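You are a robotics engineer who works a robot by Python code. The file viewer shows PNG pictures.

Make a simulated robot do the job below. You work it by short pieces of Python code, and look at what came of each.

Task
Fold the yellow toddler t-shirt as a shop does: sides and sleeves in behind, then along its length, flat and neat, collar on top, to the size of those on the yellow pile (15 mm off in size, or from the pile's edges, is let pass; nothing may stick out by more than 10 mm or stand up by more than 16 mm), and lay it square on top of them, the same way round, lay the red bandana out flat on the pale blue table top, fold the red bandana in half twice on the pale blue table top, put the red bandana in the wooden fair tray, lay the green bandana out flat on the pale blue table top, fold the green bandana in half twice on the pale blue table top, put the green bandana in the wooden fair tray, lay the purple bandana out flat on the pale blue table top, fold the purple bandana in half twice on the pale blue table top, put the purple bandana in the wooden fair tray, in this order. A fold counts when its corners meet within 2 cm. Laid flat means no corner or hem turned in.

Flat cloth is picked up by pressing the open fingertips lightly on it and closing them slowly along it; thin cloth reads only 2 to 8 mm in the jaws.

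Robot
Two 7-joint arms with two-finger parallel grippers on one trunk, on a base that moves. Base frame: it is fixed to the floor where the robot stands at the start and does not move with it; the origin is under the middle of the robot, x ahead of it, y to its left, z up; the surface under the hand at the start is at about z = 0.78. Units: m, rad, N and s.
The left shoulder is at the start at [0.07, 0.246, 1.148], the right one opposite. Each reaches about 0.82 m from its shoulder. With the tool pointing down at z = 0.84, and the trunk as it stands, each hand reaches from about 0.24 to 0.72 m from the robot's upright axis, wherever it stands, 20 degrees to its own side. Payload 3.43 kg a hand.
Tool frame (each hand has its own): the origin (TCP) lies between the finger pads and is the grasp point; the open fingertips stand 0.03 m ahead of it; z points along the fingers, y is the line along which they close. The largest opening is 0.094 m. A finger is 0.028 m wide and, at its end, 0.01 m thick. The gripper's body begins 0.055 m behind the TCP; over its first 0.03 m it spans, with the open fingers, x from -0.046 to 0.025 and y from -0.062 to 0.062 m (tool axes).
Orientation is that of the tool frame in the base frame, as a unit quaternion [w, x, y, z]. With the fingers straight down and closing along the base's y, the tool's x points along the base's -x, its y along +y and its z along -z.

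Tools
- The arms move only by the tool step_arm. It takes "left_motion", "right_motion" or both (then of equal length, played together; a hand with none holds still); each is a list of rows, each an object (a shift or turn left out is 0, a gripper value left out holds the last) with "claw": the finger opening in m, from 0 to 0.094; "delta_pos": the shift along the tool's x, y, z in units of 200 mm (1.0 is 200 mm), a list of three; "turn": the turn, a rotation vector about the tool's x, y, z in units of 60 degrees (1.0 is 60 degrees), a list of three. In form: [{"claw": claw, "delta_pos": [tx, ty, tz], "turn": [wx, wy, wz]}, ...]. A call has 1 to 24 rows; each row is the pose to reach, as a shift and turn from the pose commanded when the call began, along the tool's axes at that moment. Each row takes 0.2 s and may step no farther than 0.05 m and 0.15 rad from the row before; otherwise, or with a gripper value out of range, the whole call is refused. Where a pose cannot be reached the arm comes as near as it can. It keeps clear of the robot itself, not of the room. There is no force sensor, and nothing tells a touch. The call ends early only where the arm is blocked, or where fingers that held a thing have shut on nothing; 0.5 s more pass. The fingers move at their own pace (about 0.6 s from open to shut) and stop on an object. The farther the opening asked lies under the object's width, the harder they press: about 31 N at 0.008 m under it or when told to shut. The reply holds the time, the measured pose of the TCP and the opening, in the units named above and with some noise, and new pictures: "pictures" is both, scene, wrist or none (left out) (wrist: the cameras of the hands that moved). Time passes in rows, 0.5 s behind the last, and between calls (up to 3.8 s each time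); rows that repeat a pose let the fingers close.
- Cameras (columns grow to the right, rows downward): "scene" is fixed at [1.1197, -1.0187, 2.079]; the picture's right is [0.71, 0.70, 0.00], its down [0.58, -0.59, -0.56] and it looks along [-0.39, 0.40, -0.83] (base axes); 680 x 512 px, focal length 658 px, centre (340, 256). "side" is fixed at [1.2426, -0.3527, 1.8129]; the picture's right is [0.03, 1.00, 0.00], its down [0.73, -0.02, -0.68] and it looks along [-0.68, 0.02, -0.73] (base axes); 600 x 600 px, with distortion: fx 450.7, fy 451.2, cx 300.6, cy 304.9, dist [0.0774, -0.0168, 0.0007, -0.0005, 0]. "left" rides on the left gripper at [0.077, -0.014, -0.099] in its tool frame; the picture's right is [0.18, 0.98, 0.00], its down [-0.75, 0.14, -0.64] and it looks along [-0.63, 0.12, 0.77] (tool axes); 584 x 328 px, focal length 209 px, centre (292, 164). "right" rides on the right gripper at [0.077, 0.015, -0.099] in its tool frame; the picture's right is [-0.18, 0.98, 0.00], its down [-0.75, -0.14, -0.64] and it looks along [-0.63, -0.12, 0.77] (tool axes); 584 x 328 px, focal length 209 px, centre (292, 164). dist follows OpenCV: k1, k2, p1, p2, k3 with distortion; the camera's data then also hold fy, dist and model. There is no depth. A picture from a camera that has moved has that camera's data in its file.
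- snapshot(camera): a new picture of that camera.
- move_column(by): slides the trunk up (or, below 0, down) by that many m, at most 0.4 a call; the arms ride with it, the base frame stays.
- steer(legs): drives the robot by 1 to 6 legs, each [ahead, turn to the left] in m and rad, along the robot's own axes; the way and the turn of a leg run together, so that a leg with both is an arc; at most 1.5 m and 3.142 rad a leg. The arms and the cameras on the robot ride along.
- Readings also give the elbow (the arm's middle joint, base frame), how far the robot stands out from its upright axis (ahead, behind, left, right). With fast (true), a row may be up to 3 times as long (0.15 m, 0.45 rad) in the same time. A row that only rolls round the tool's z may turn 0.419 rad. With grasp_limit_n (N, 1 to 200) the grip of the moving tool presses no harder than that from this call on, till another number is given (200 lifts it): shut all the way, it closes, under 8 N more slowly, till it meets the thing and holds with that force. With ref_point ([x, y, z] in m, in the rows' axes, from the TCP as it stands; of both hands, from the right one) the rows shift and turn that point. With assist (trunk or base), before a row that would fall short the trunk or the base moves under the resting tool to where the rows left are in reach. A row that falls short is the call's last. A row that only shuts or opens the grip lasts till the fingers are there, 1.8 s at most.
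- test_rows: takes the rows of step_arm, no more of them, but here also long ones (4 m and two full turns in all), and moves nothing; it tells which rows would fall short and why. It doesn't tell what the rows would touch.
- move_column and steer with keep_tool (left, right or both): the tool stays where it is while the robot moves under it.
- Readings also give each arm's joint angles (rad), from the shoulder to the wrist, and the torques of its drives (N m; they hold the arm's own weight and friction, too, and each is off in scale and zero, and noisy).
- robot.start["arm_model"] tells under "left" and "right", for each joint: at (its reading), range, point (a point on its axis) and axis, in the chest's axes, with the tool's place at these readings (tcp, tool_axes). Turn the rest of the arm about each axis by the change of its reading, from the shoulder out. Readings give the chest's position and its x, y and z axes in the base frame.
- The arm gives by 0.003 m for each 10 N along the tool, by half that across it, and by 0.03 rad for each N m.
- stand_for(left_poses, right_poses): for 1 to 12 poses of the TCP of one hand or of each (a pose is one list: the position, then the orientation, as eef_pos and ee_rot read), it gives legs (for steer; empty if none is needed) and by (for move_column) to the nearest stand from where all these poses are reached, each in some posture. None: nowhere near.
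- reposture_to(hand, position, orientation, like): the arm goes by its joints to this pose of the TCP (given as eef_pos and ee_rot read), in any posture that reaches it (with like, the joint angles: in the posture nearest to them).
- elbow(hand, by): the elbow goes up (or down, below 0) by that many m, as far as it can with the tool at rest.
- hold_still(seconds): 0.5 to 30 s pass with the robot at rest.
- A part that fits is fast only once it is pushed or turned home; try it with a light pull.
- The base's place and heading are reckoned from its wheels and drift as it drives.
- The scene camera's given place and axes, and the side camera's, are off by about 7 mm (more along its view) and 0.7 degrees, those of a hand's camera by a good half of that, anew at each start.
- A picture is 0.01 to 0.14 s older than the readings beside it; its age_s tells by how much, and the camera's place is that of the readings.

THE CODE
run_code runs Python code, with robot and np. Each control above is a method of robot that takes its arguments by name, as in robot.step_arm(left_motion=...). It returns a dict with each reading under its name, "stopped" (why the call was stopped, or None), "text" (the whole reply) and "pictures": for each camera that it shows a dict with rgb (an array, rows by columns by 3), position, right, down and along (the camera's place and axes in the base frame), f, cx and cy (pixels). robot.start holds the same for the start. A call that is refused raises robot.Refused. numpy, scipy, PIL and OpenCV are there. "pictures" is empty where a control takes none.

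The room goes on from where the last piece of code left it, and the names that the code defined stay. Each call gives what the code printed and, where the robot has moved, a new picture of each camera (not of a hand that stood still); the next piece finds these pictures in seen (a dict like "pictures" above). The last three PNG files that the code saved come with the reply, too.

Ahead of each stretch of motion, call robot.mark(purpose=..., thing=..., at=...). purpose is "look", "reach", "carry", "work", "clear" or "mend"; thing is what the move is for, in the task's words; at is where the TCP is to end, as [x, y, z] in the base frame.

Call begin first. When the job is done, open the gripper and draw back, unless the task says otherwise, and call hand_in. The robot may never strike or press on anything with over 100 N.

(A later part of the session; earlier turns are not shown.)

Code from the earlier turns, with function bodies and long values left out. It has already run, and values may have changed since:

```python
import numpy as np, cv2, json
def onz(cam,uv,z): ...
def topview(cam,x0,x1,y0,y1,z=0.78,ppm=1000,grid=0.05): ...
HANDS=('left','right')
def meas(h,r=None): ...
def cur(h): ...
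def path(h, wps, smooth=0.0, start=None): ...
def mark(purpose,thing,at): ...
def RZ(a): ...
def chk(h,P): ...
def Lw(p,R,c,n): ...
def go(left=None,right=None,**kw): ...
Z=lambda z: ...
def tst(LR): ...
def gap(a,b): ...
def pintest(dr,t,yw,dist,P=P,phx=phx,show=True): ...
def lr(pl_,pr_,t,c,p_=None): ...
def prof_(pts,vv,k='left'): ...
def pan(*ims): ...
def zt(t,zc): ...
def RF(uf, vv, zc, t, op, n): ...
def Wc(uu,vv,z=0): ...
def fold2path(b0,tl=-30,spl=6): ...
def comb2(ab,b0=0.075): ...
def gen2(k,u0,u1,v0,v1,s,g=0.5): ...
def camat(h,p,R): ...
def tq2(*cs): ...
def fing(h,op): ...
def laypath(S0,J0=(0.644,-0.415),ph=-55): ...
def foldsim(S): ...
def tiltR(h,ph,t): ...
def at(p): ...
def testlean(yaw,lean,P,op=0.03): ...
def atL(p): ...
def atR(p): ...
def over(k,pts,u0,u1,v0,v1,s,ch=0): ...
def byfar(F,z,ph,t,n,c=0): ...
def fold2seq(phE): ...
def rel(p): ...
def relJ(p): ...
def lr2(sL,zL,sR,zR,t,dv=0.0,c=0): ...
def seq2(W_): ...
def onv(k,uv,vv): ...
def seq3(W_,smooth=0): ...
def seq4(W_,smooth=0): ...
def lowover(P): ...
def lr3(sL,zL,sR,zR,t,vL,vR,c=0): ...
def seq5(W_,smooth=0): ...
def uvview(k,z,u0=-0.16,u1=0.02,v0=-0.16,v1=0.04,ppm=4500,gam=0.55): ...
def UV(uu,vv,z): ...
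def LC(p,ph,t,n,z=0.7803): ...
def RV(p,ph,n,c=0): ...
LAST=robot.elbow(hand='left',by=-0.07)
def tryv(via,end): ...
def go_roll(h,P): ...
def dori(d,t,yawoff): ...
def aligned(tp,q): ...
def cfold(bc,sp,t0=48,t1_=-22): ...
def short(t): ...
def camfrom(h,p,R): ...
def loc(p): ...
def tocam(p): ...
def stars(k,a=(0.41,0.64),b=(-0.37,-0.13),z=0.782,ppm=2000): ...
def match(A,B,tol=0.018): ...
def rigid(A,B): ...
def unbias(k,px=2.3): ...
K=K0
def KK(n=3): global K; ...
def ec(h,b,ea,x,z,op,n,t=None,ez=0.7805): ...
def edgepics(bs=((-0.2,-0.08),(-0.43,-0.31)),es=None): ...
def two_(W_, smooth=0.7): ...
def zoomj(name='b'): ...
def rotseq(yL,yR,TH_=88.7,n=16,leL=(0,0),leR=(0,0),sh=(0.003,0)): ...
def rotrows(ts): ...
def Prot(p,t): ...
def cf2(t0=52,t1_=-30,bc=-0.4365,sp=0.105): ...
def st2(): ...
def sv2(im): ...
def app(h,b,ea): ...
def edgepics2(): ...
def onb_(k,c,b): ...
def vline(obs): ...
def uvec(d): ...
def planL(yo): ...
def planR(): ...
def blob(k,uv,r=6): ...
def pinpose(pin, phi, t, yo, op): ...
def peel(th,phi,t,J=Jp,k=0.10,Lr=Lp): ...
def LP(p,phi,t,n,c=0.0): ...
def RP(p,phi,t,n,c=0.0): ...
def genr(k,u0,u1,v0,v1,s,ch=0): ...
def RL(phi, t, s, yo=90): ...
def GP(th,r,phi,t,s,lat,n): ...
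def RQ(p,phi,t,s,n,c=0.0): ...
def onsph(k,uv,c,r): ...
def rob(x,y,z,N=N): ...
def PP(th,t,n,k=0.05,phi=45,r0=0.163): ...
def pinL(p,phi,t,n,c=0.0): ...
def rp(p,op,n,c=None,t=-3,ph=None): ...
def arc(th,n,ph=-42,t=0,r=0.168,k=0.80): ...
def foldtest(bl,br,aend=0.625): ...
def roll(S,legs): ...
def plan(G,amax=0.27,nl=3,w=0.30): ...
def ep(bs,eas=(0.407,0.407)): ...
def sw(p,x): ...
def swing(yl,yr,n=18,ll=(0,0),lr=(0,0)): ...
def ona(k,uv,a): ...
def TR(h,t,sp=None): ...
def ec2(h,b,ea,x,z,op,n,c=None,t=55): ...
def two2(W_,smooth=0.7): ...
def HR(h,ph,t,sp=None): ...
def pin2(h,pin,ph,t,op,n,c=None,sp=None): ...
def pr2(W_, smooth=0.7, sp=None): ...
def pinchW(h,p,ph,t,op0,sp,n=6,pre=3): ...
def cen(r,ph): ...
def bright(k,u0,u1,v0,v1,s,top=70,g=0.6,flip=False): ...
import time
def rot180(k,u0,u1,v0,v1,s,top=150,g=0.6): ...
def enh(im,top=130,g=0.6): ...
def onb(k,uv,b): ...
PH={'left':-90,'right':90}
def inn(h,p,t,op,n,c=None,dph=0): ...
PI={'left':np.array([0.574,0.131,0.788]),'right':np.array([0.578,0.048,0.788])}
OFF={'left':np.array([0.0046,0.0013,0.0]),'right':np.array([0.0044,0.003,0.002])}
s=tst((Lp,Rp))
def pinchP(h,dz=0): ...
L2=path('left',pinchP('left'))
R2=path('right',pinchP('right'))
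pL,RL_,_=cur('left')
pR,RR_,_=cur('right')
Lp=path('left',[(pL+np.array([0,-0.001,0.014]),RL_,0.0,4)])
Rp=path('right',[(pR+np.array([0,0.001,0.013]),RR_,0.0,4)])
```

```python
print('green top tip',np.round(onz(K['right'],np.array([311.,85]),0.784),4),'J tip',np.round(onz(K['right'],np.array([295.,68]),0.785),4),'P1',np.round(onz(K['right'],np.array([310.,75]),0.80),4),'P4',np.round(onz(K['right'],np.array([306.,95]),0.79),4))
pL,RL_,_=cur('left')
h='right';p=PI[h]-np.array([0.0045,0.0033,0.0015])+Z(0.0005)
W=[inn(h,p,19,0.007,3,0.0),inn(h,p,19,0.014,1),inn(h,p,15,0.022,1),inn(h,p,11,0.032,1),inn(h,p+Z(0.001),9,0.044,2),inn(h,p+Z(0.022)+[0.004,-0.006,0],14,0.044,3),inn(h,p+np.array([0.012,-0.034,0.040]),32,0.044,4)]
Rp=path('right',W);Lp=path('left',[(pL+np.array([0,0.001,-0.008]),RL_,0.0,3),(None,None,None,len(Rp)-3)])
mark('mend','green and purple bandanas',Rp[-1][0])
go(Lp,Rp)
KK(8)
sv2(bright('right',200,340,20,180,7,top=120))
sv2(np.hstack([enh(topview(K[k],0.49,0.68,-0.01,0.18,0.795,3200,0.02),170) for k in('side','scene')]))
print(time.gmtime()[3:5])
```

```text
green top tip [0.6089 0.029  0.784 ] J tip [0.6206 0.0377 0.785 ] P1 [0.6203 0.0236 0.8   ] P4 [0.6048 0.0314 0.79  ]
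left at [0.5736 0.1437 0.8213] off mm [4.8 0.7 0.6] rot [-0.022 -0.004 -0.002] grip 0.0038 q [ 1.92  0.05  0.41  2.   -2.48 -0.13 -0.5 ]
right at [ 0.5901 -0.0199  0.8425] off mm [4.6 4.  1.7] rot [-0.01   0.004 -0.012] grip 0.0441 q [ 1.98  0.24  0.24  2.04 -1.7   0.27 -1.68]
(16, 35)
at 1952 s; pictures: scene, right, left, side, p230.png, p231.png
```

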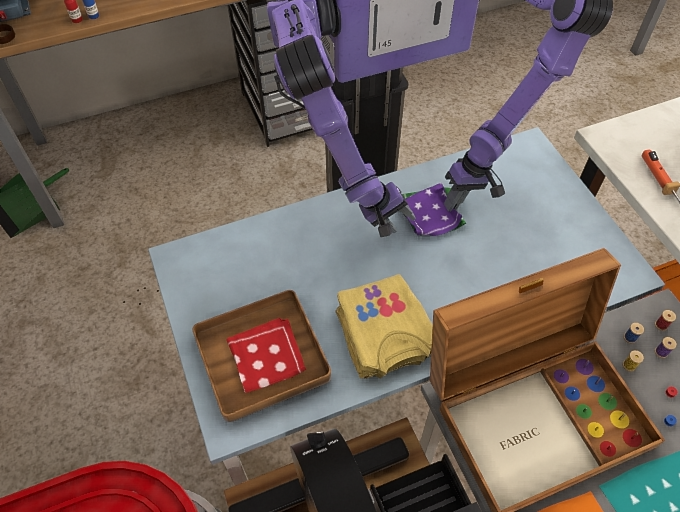

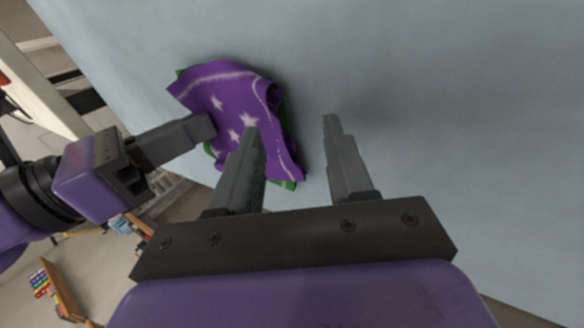

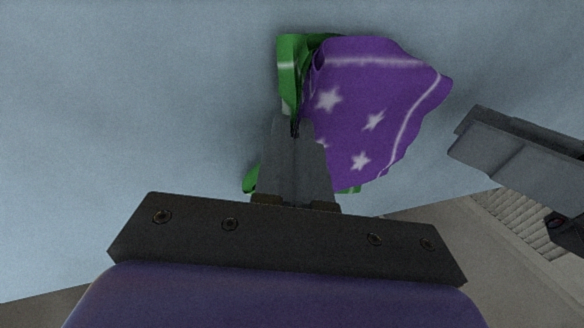

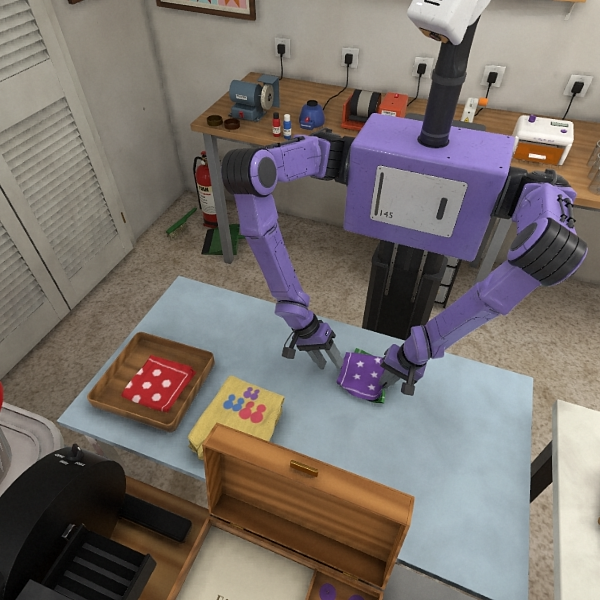

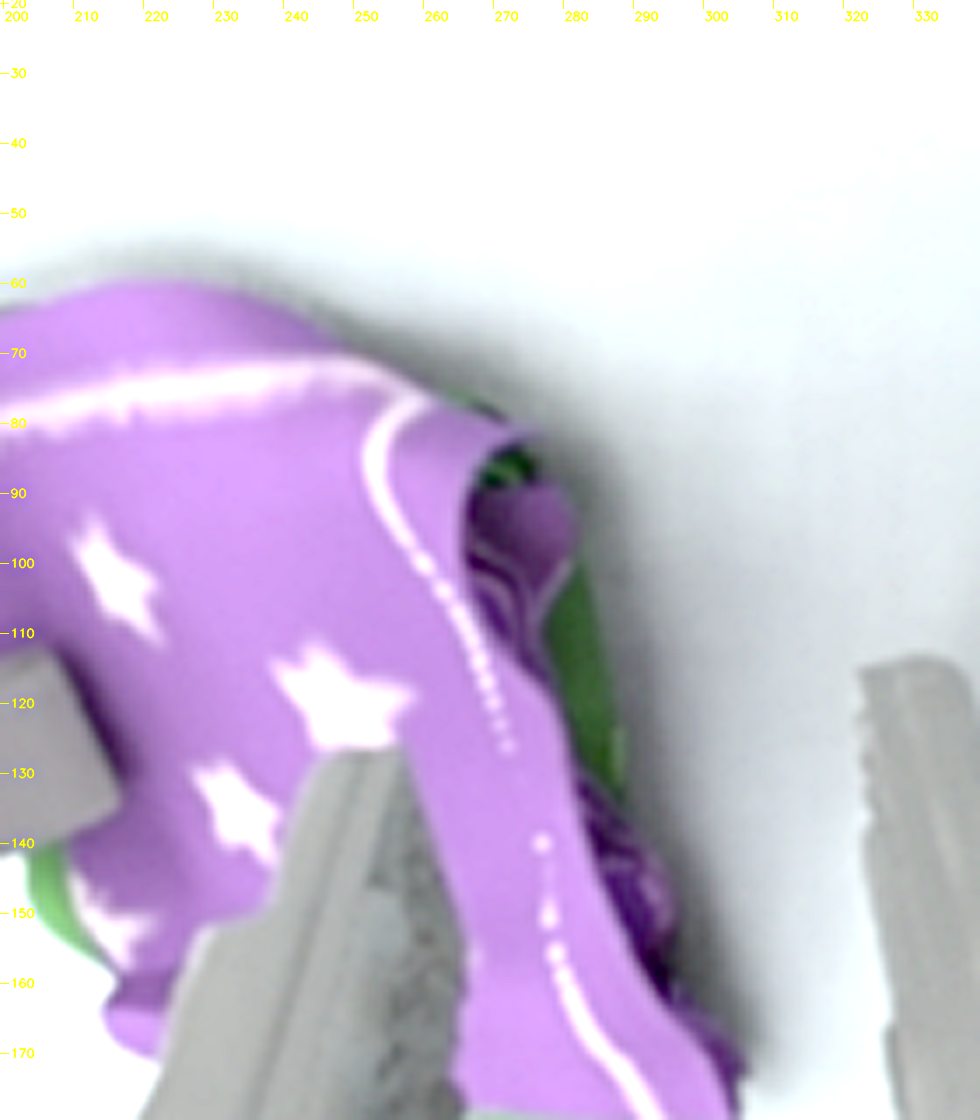

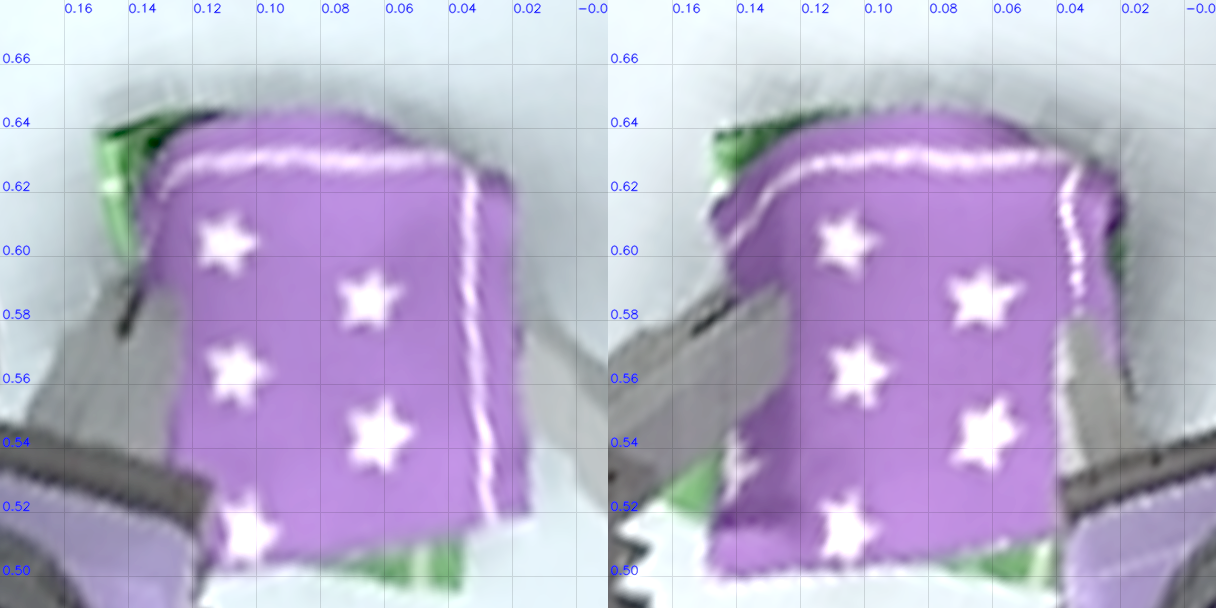

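```python
print('green edge',[np.round(onz(K['right'],np.array(q,float),0.782)[:2],4) for q in((283,100),(287,118),(289,132))],'P4',np.round(onz(K['right'],np.array([280.,89]),0.789),4),'P1',np.round(onz(K['right'],np.array([275.,81]),0.788),4))
h='right';PI[h]=np.array([0.579,0.058,0.785]);OFF[h]=np.array([0.0045,0.0035,0.0016]);p=PI[h]-OFF[h]
tt=lambda op: np.degrees(np.arcsin(0.0066/(op+0.010)))+0.5
W=[inn(h,p+Z(0.034)+[0,-0.004,0],13,0.046,5),inn(h,p+Z(0.008),tt(0.046),0.046,3),inn(h,p,tt(0.046),0.046,2)]
ops=[0.046,0.041,0.036,0.031,0.026,0.022,0.018,0.014,0.010,0.007]
for i in range(1,len(ops)): W.append(inn(h,p,min(tt(ops[i]),21),ops[i],1,ops[i-1]))
W+=[inn(h,p,21,0.007,3,0.0)]
Rp=path('right',W)
pl,Rl,_=cur('left');tl=pl+0.03*Rl[:,2]
Lp=path('left',[Lw(tl+Z(0.001),HR('left',-90,26,0),0.0,5),(None,None,None,len(Rp)-5)])
s=tst((Lp,Rp));g=min(gap(a_,b2) for a_,b2 in zip(Lp,Rp));print(s[:300],g,len(Rp))
if s.startswith('every') and g>0.012:
    mark('reach','green and purple bandanas',Rp[-1][0])
    go(Lp,Rp)
    KK(4);im1=bright('right',230,350,40,200,5,top=110)
    pL,RL_,_=cur('left');pR,RR_,_=cur('right')
    Lp=path('left',[(pL+np.array([0,-0.001,0.010]),RL_,0.0,4)]);Rp=path('right',[(pR+np.array([0,0.001,0.016]),RR_,0.0,4)])
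    mark('carry','green and purple bandanas',Rp[-1][0])
    go(Lp,Rp)
    KK(6)
    sv2(np.hstack([im1,bright('right',230,350,40,200,5,top=110)]))
    sv2(np.hstack([enh(topview(K[k],0.49,0.68,-0.01,0.18,0.795,3200,0.02),170) for k in('side','scene')]))
```

```text
green edge [array([0.6004, 0.0243]), array([0.5831, 0.0244]), array([0.5679, 0.0259])] P4 [0.6129 0.019  0.789 ] P1 [0.6189 0.023  0.788 ]
every row is in reach 0.033 22
left at [0.5733 0.1475 0.8206] off mm [4.5 0.6 0.4] rot [-0.017 -0.005 -0.001] grip 0.0038 q [ 1.8   0.3   0.48  2.   -2.5  -0.14 -0.72]
right at [0.5795 0.0431 0.8123] off mm [5.  2.7 2.1] rot [-0.003  0.001 -0.008] grip 0.0078 q [ 1.96 -0.23  0.26  1.94 -1.16  0.24 -1.79]
left at [0.5735 0.147  0.8305] off mm [4.7 1.1 0.3] rot [-0.018 -0.004 -0.001] grip 0.0038 q [ 1.84  0.29  0.48  2.03 -2.49 -0.13 -0.71]
right at [0.5794 0.0448 0.8272] off mm [4.9 3.4 1. ] rot [-0.007  0.    -0.008] grip 0.0067 q [ 2.01 -0.2   0.29  1.98 -1.17  0.21 -1.77]
at 1959 s; pictures: scene, right, left, side, p232.png, p233.png
```

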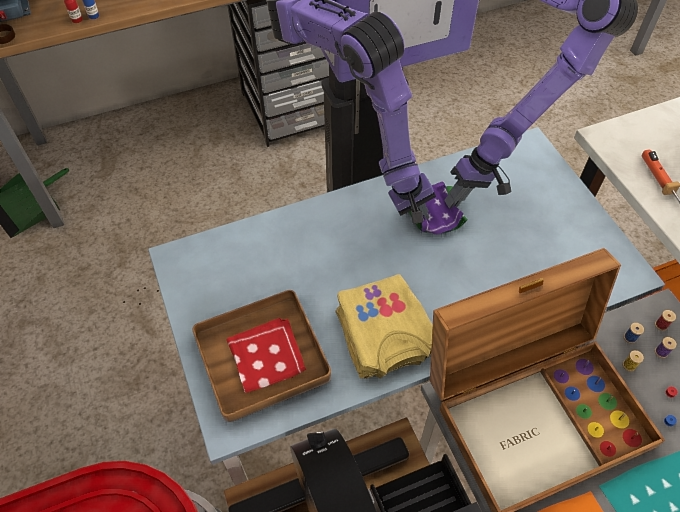

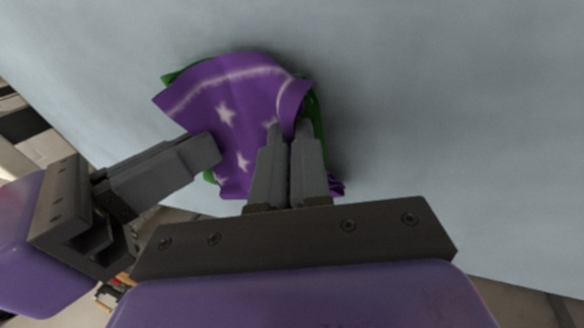

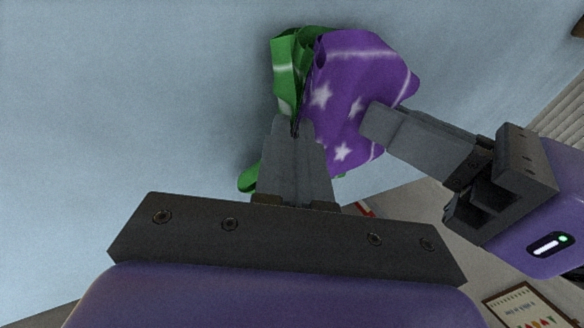

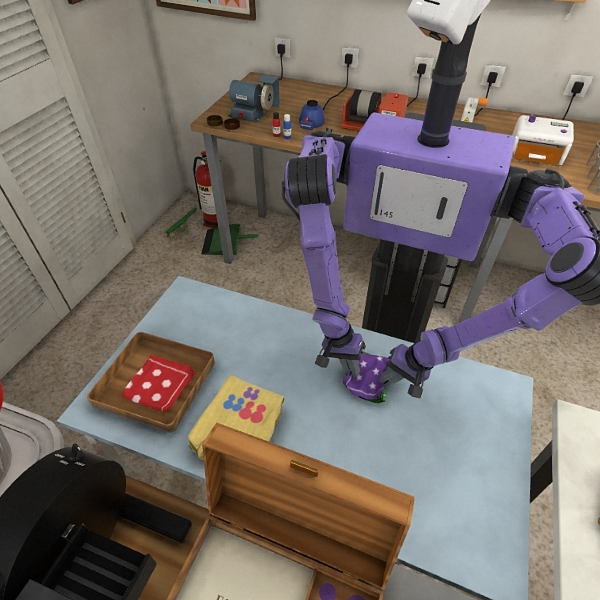

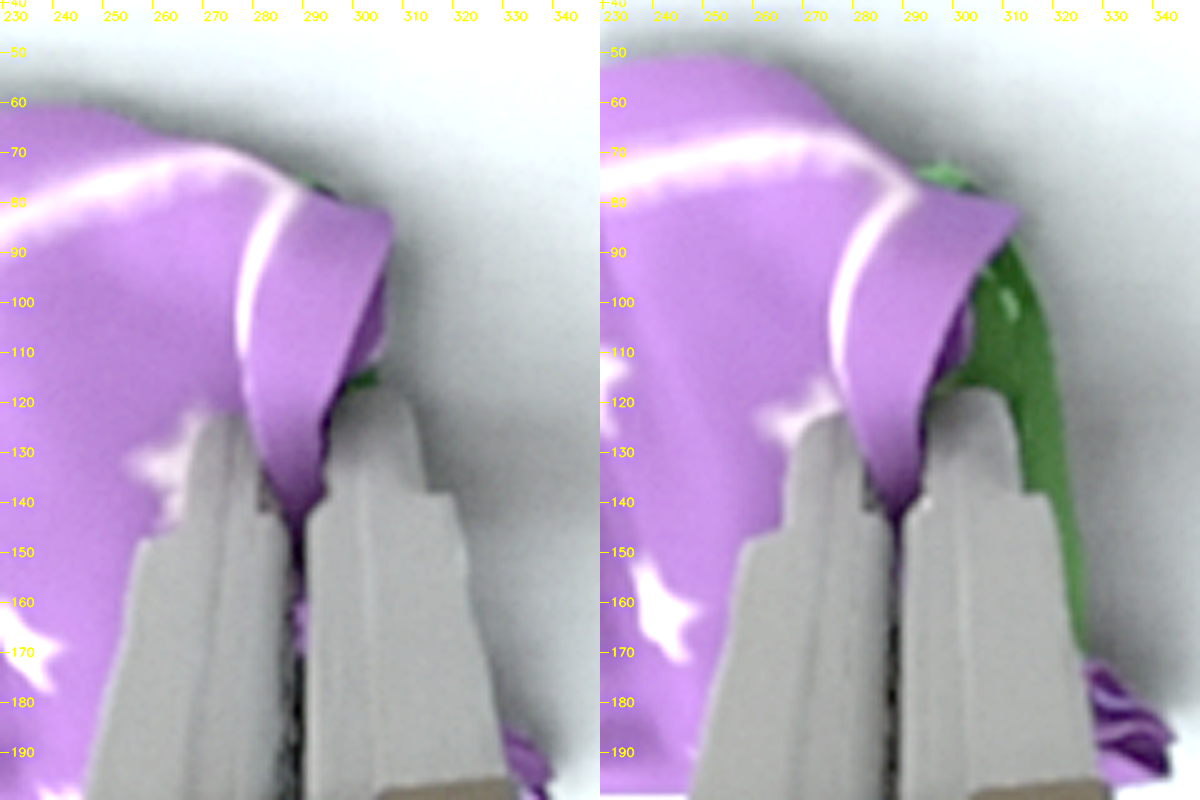

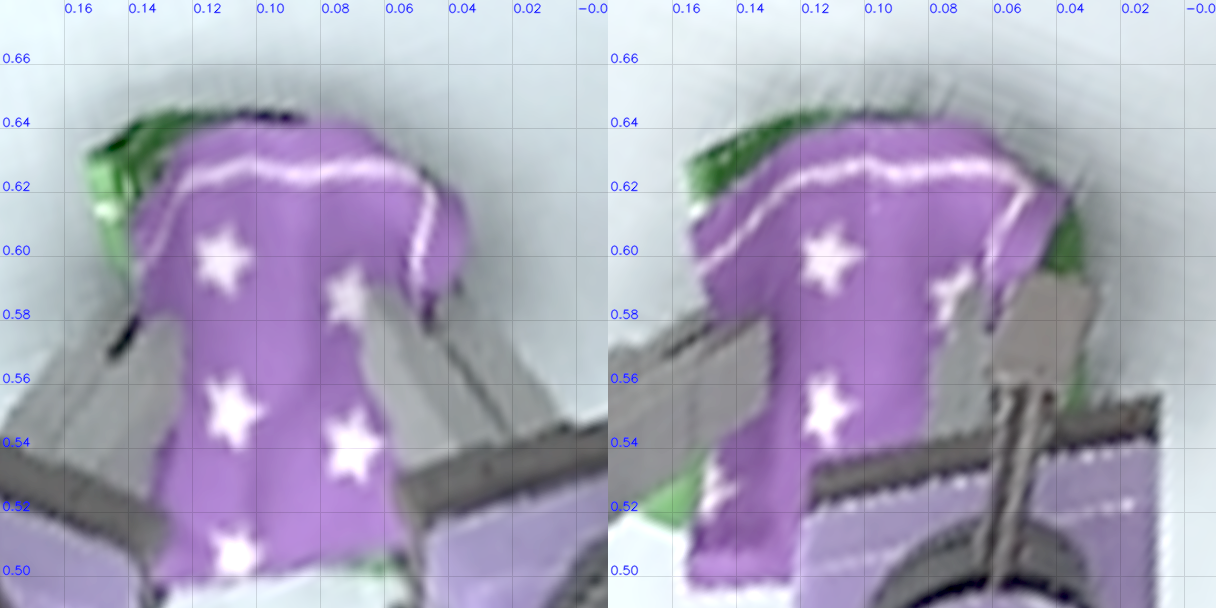

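```python
def rigid(P0,M0,M1,phi,dzL=0,dzR=0):
    out=[]
    for (p,R,c),dz in zip(P0,(dzL,dzR)):
        Q=RZ(phi);out.append((Q@(p-M0)+M1+Z(dz),Q@R,c))
    return out
P0=[cur('left'),cur('right')];M0=np.array([0.5715,0.092,0])
def dragP(M1,phi,n=16):
    L=[];R=[]
    for k in(1,2,3):
        l,r=rigid(P0,M0,M0,0,-0.006*k/3,-0.0163*k/3);L.append(l);R.append(r)
    for i in range(1,n+1):
        s=i/n;s=0.5*s+0.5*(3*s*s-2*s**3)
        M=M0+(M1-M0)*np.array([s**1.6,1-(1-s)**1.3,0]);up=np.clip((M1[0]+0.028-M[0])/0.015,0,1)
        l,r=rigid(P0,M0,M,phi*s,-0.006,-0.0163+0.006*up);L.append(l);R.append(r)
    return L,R
for mb,phi in((-0.10,-80),(-0.06,-75),(-0.13,-80),(-0.10,-70)):
    M1=np.array([0.444,mb,0]);Lp,Rp=dragP(M1,phi)
    ext=path('right',[pin2('right',np.array([0.372,mb-0.02,0.76]),90+phi,48,0.045,6,sp=0),pin2('right',np.array([0.415,mb-0.01,0.79]),90+phi,48,0.03,3,sp=0)],start=Rp[-1])
    print(mb,phi,chk('left',Lp),chk('right',Rp),tst((Lp,Rp+ext))[:500])
print(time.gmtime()[3:5])
```

```text
-0.1 -80 [0.02  0.109] [0.02  0.109] right hand would fall short: row 16, 17 (row 16: joint 4 at its end (1 is at the shoulder); short by 0.011 m and 0.07 rad; another posture of the arm reaches the last pose; with assist the robot looks for a place from which the rows are in reach)
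-0.06 -75 [0.017 0.102] [0.018 0.102] every row is in reach
-0.13 -80 [0.023 0.109] [0.021 0.109] right hand would fall short: row 15, 16, 17 (row 15: joint 4 at its end (1 is at the shoulder); short by 0.005 m and 0.017 rad; another posture of the arm reaches the last pose; with assist the robot looks for a place from which the rows are in reach)
-0.1 -70 [0.02  0.095] [0.02  0.095] right hand would fall short: row 16, 17 (row 16: joint 4 at its end (1 is at the shoulder); short by 0.012 m and 0.052 rad; another posture of the arm reaches the last pose; with assist the robot looks for a place from which the rows are in reach)
(16, 38)
at 1959 s; pictures: scene, side
```

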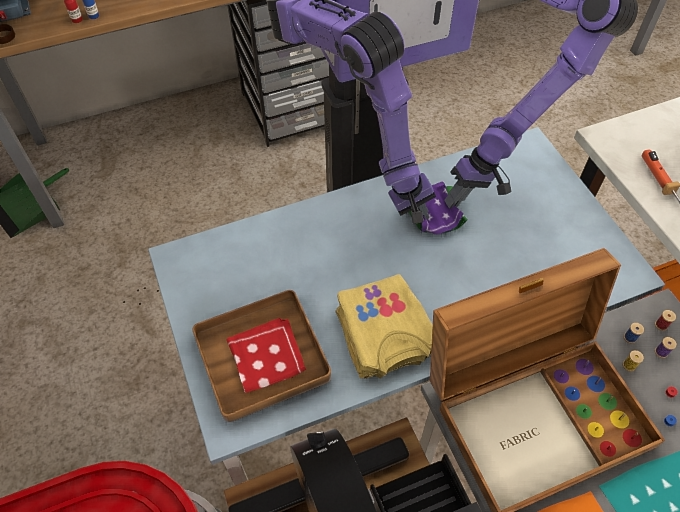

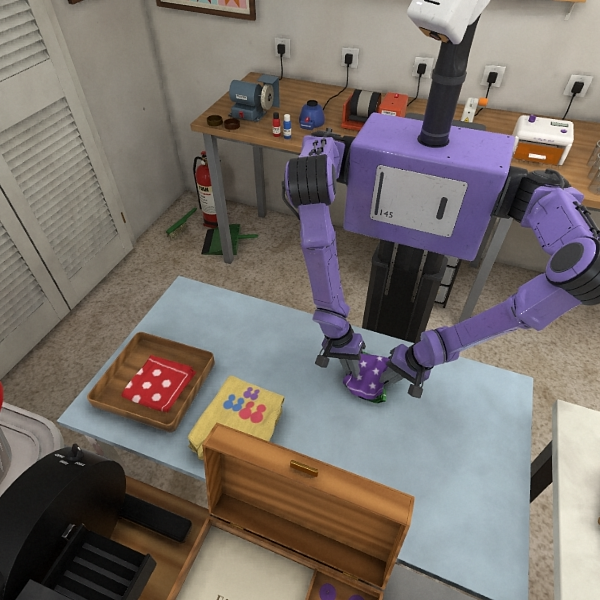

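```python
PHI=-76;M1=np.array([0.445,-0.05,0]);Lp,Rp=dragP(M1,PHI,18)
ext=path('right',[pin2('right',np.array([0.372,-0.07,0.76]),90+PHI,48,0.045,6,sp=0),pin2('right',np.array([0.415,-0.06,0.79]),90+PHI,48,0.03,3,sp=0)],start=Rp[-1])
s=tst((Lp,Rp+ext));print(s[:400])
if s.startswith('every'):
    mark('mend','green and purple bandanas',Rp[-1][0])
    go(Lp,Rp)
    KK(6)
    sv2(np.hstack([bright('right',220,380,40,220,5,top=110),bright('left',230,430,20,200,5,top=150)]))
    sv2(np.hstack([enh(topview(K[k],0.35,0.55,-0.15,0.05,0.782,2500,0.02),170) for k in('side','scene','right')]))
```

```text
every row is in reach
left at [ 0.5003 -0.0332  0.8271] off mm [3.6 1.2 2.9] rot [-0.019 -0.002 -0.005] grip 0.0038 q [ 1.24 -0.04  1.18  1.43 -1.02 -1.26 -2.74]
right at [ 0.4001 -0.0601  0.8186] off mm [3.4 5.  2.7] rot [-0.007 -0.004 -0.01 ] grip 0.0035 q [ 1.61 -0.15  0.3   2.48 -0.17  1.5  -2.27]
at 1965 s; pictures: scene, right, left, side, p234.png, p235.png
```

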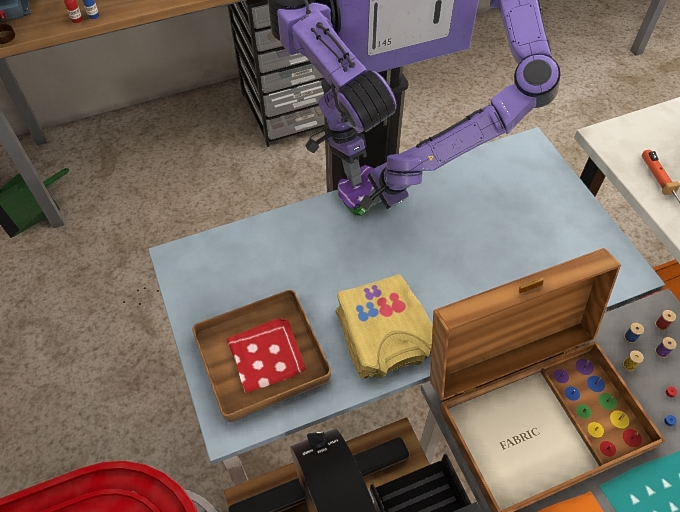

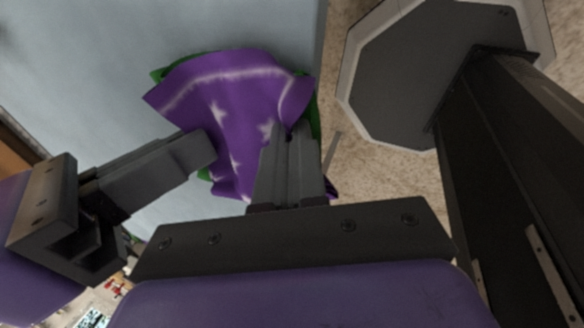

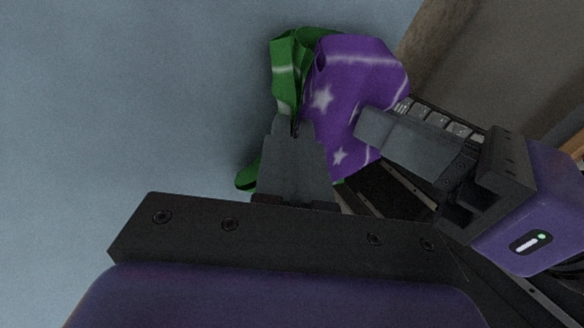

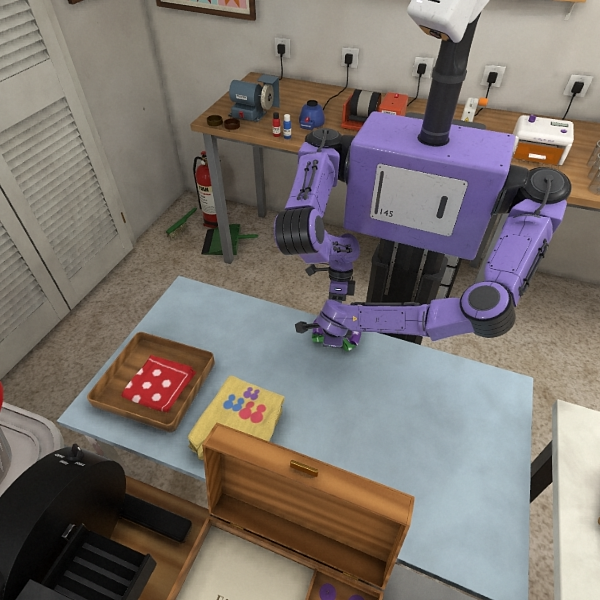

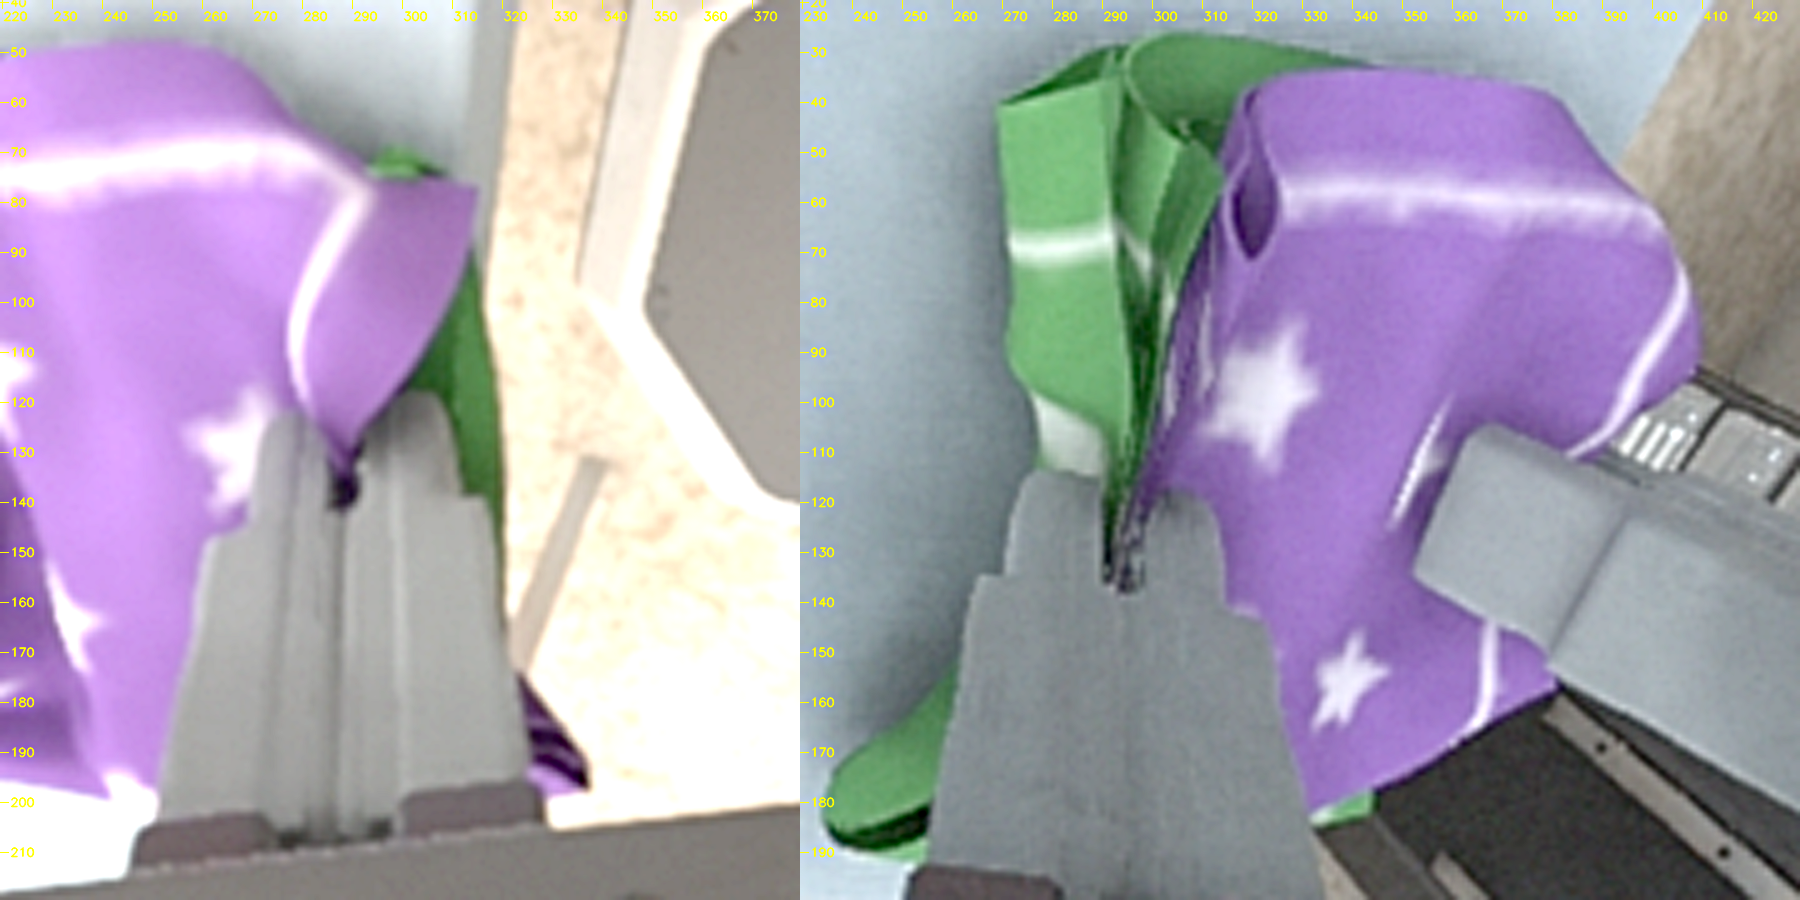

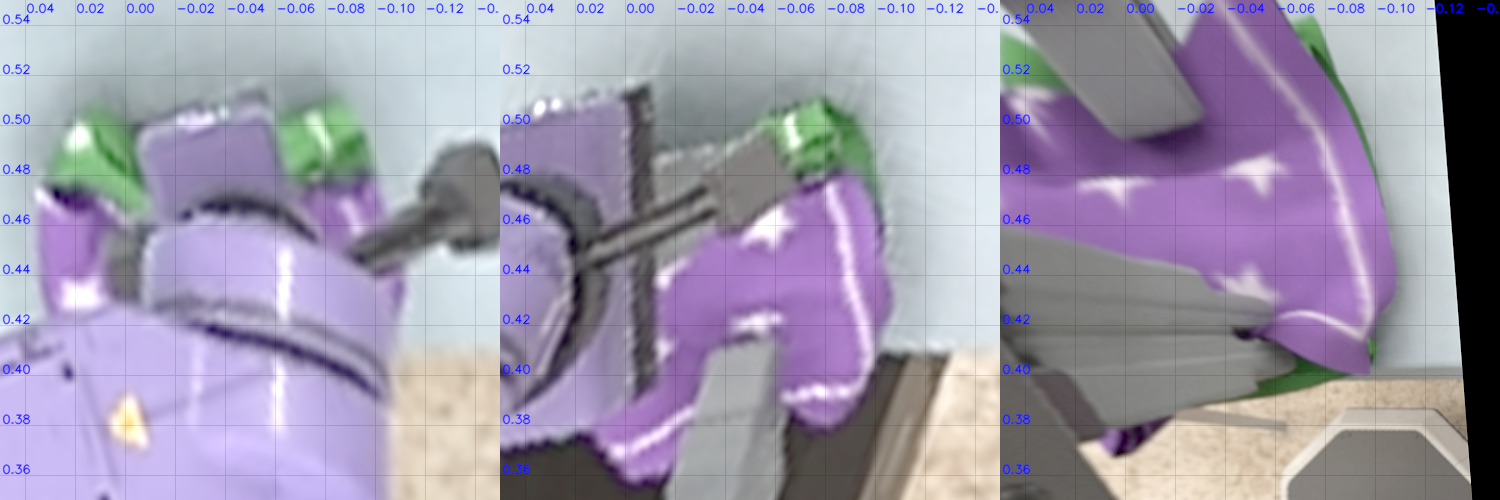

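```python
pL,RL_,_=cur('left');pR,RR_,_=cur('right');tR=pR+0.03*RR_[:,2];print(tR)
ph=12;d=uvec(ph);OR=np.array([0.0034,0.005,0.0025])
def lowp(a,z,b0=-0.053):  # actual pad-edge point on the hand's line -> command
    return np.array([a,b0+(a-0.407)*np.tan(np.radians(ph)),z])-OR
W=[(pR+np.array([-0.008,0,0.0]),RR_,0.0,2),
   pin2('right',lowp(0.390,0.790),ph,26,0.018,2,sp=0),pin2('right',lowp(0.372,0.784),ph,35,0.045,3,sp=0),pin2('right',lowp(0.362,0.766),ph,45,0.072,3,sp=0),pin2('right',lowp(0.366,0.757),ph,48,0.080,2,sp=0)]
Rp=path('right',W,0.0);Lp=path('left',[(pL+np.array([-0.008,0,-0.001]),RL_,0.0,2),(None,None,None,len(Rp)-2)])
s=tst((Lp,Rp));g=min(gap(a_,b2) for a_,b2 in zip(Lp,Rp));print(s[:400],g,chk('right',Rp))
for q in Rp:
    y=q[1][:,1]*np.sign(q[1][:,1]@d);c=q[0]+0.03*q[1][:,2]+OR;print(np.round((c+y*q[2]/2)[[0,2]],3),end=' ')
if s.startswith('every') and g>0.01:
    mark('mend','green and purple bandanas',Rp[-1][0])
    go(Lp,Rp)
    KK(6)
    sv2(bright('right',180,380,20,220,5,top=130))
    sv2(np.hstack([enh(topview(K[k],0.35,0.55,-0.15,0.05,0.782,2500,0.02),170) for k in('side','scene','right')]))
```

```text
[ 0.4071395  -0.06253152  0.78784571]
every row is in reach 0.037 [0.004 0.058]
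[0.407 0.79 ] [0.403 0.79 ] [0.404 0.794] [0.406 0.798] [0.407 0.801] [0.408 0.805] [0.408 0.81 ] [0.41  0.812] [0.411 0.814] [0.412 0.817] [0.415 0.817] [0.418 0.816] left at [ 0.4925 -0.0331  0.8265] off mm [3.8 1.3 3.3] rot [-0.018 -0.005 -0.003] grip 0.0038 q [ 1.24 -0.04  1.18  1.46 -1.04 -1.26 -2.71]
right at [ 0.37   -0.0599  0.8065] off mm [3.  5.9 2.2] rot [-0.006  0.001 -0.01 ] grip 0.0798 q [ 1.13 -0.38  0.13  2.28 -0.81  2.62 -2.69]
at 1968 s; pictures: scene, right, left, side, p236.png, p237.png
```

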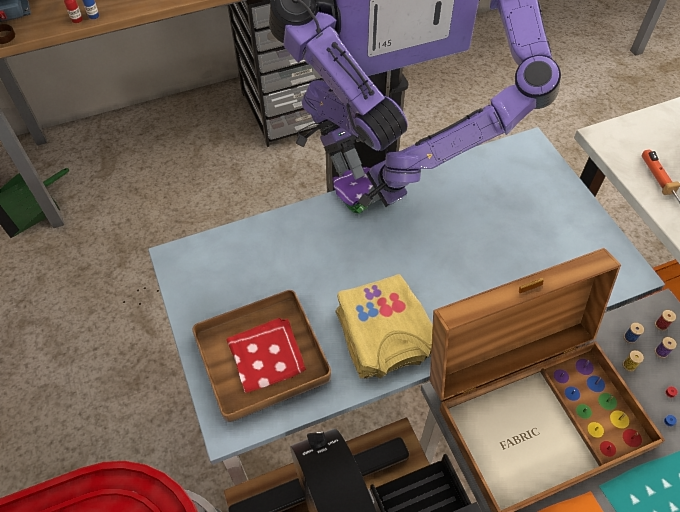

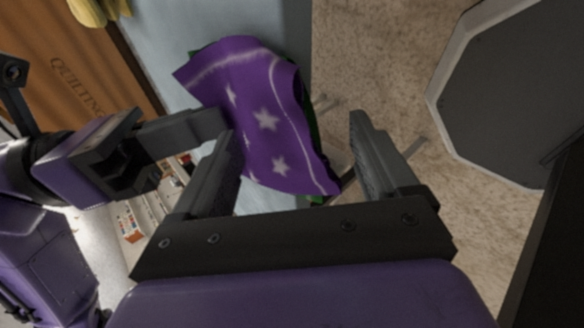

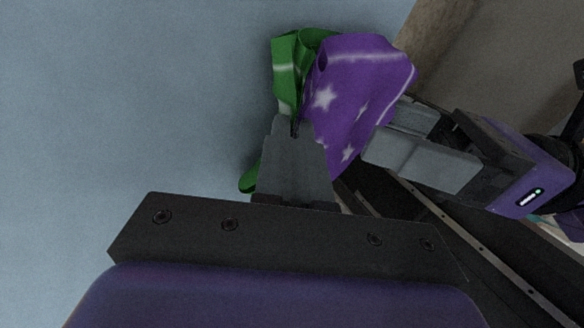

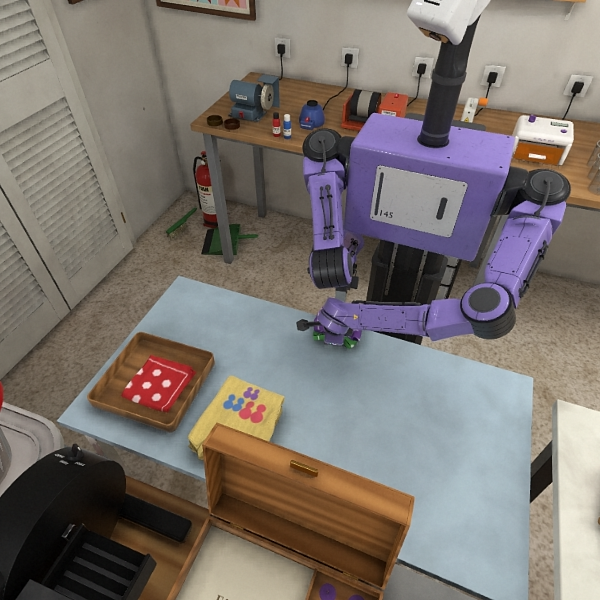

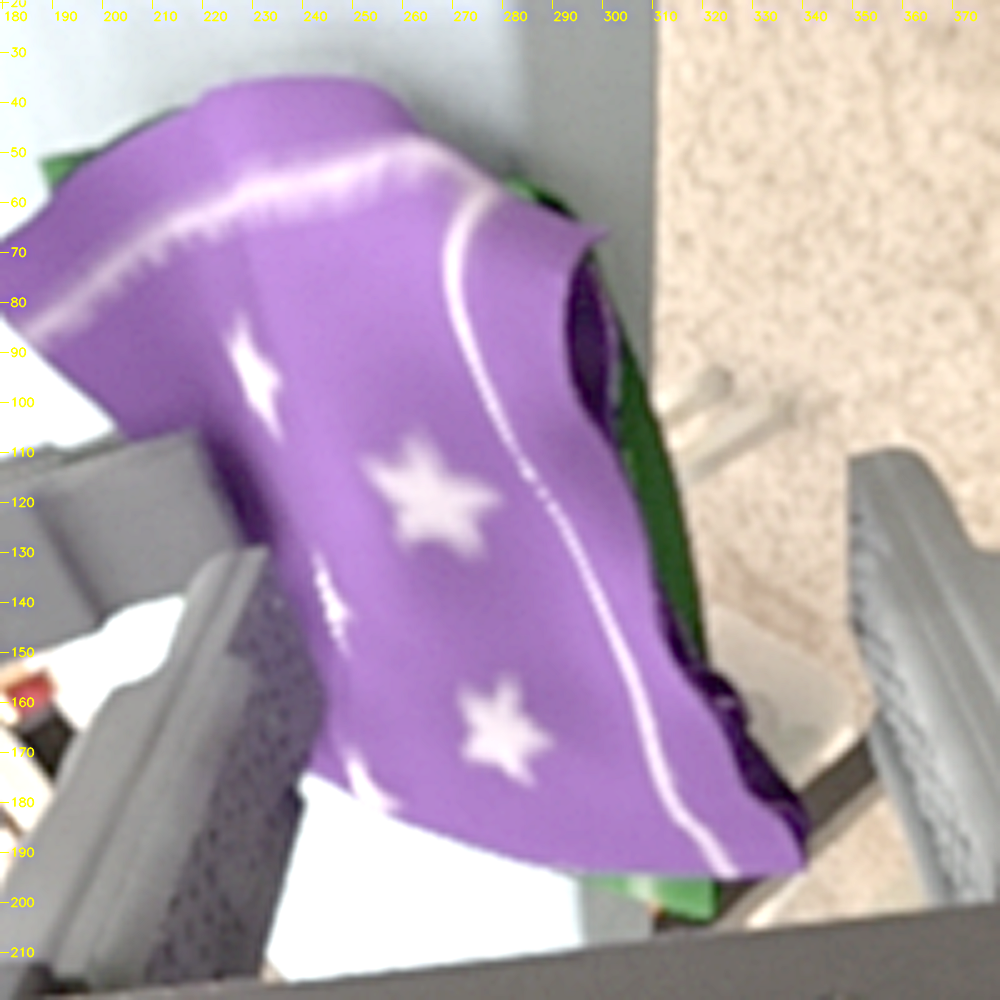

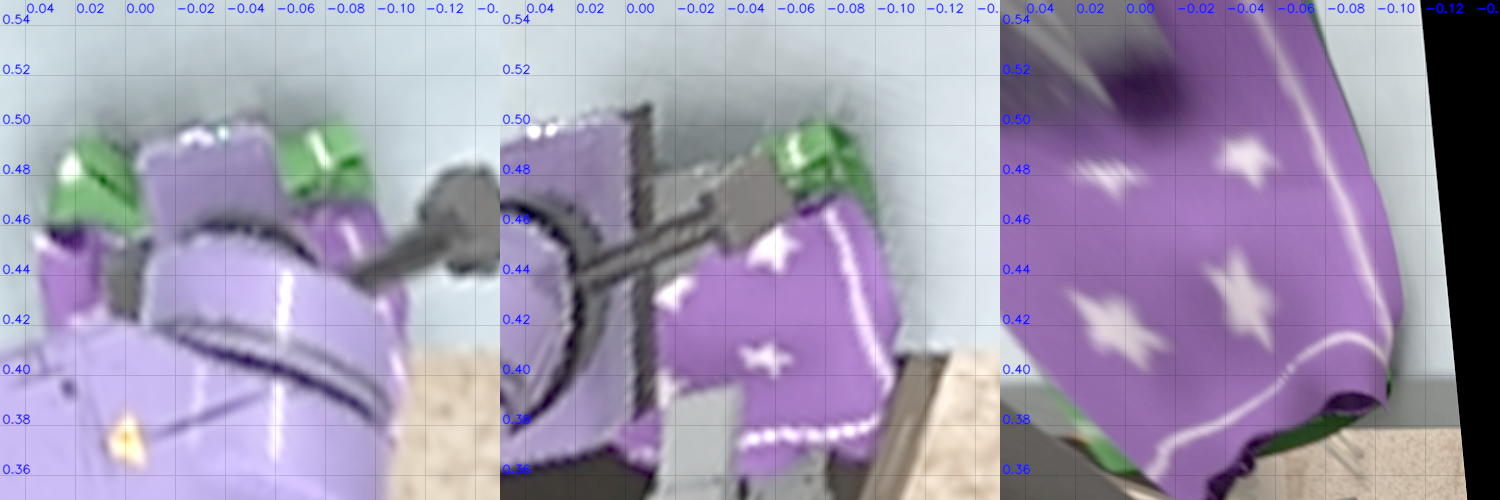

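```python
OR=np.array([0.003,0.0058,0.0022])
print('table edge',[np.round(onz(K['right'],np.array(q,float),0.780)[:2],4) for q in((284,30),(296,205))])
W=[pin2('right',lowp(0.392,0.765),ph,48,0.072,3,sp=0),pin2('right',lowp(0.395,0.786),ph,48,0.048,3,sp=0),pin2('right',lowp(0.404,0.7915),ph,47,0.034,2,sp=0)]
pp=lowp(0.405,0.792)
for op in(0.026,0.019,0.012):W.append(pin2('right',pp,ph,46,op,1,sp=0))
W+=[pin2('right',pp,ph,46,0.006,1,0.0,sp=0),pin2('right',pp,ph,46,0.005,3,0.0,sp=0),pin2('right',pp+np.array([0.006,0.001,0.012]),ph,44,0.005,3,0.0,sp=0)]
Rp=path('right',W,0.0);pL,RL_,_=cur('left')
Lp=path('left',[(None,None,None,len(Rp)-3),(pL+Z(0.008),RL_,0.0,3)])
s=tst((Lp,Rp));g=min(gap(a_,b2) for a_,b2 in zip(Lp,Rp));print(s[:400],g,chk('right',Rp))
if s.startswith('every') and g>0.01:
    mark('reach','green and purple bandanas',Rp[-1][0])
    go(Lp,Rp)
    KK(6)
    sv2(np.hstack([bright('right',200,360,20,220,5,top=130),bright('left',230,430,10,210,5,top=150)]))
print(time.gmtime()[3:5])
```

```text
table edge [array([ 0.4008, -0.1191]), array([0.3993, 0.0549])]
every row is in reach 0.032 [0.008 0.017]
left at [ 0.4927 -0.0333  0.8338] off mm [4.  1.1 2.6] rot [-0.018 -0.005 -0.003] grip 0.0038 q [ 1.26 -0.03  1.18  1.48 -1.03 -1.27 -2.7 ]
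right at [ 0.3927 -0.0564  0.8278] off mm [3.3 5.7 2.7] rot [-0.007 -0.001 -0.009] grip 0.0072 q [ 1.29 -0.21  0.23  2.4  -0.76  2.42 -2.7 ]
(16, 41)
at 1973 s; pictures: scene, right, left, side, p238.png
```

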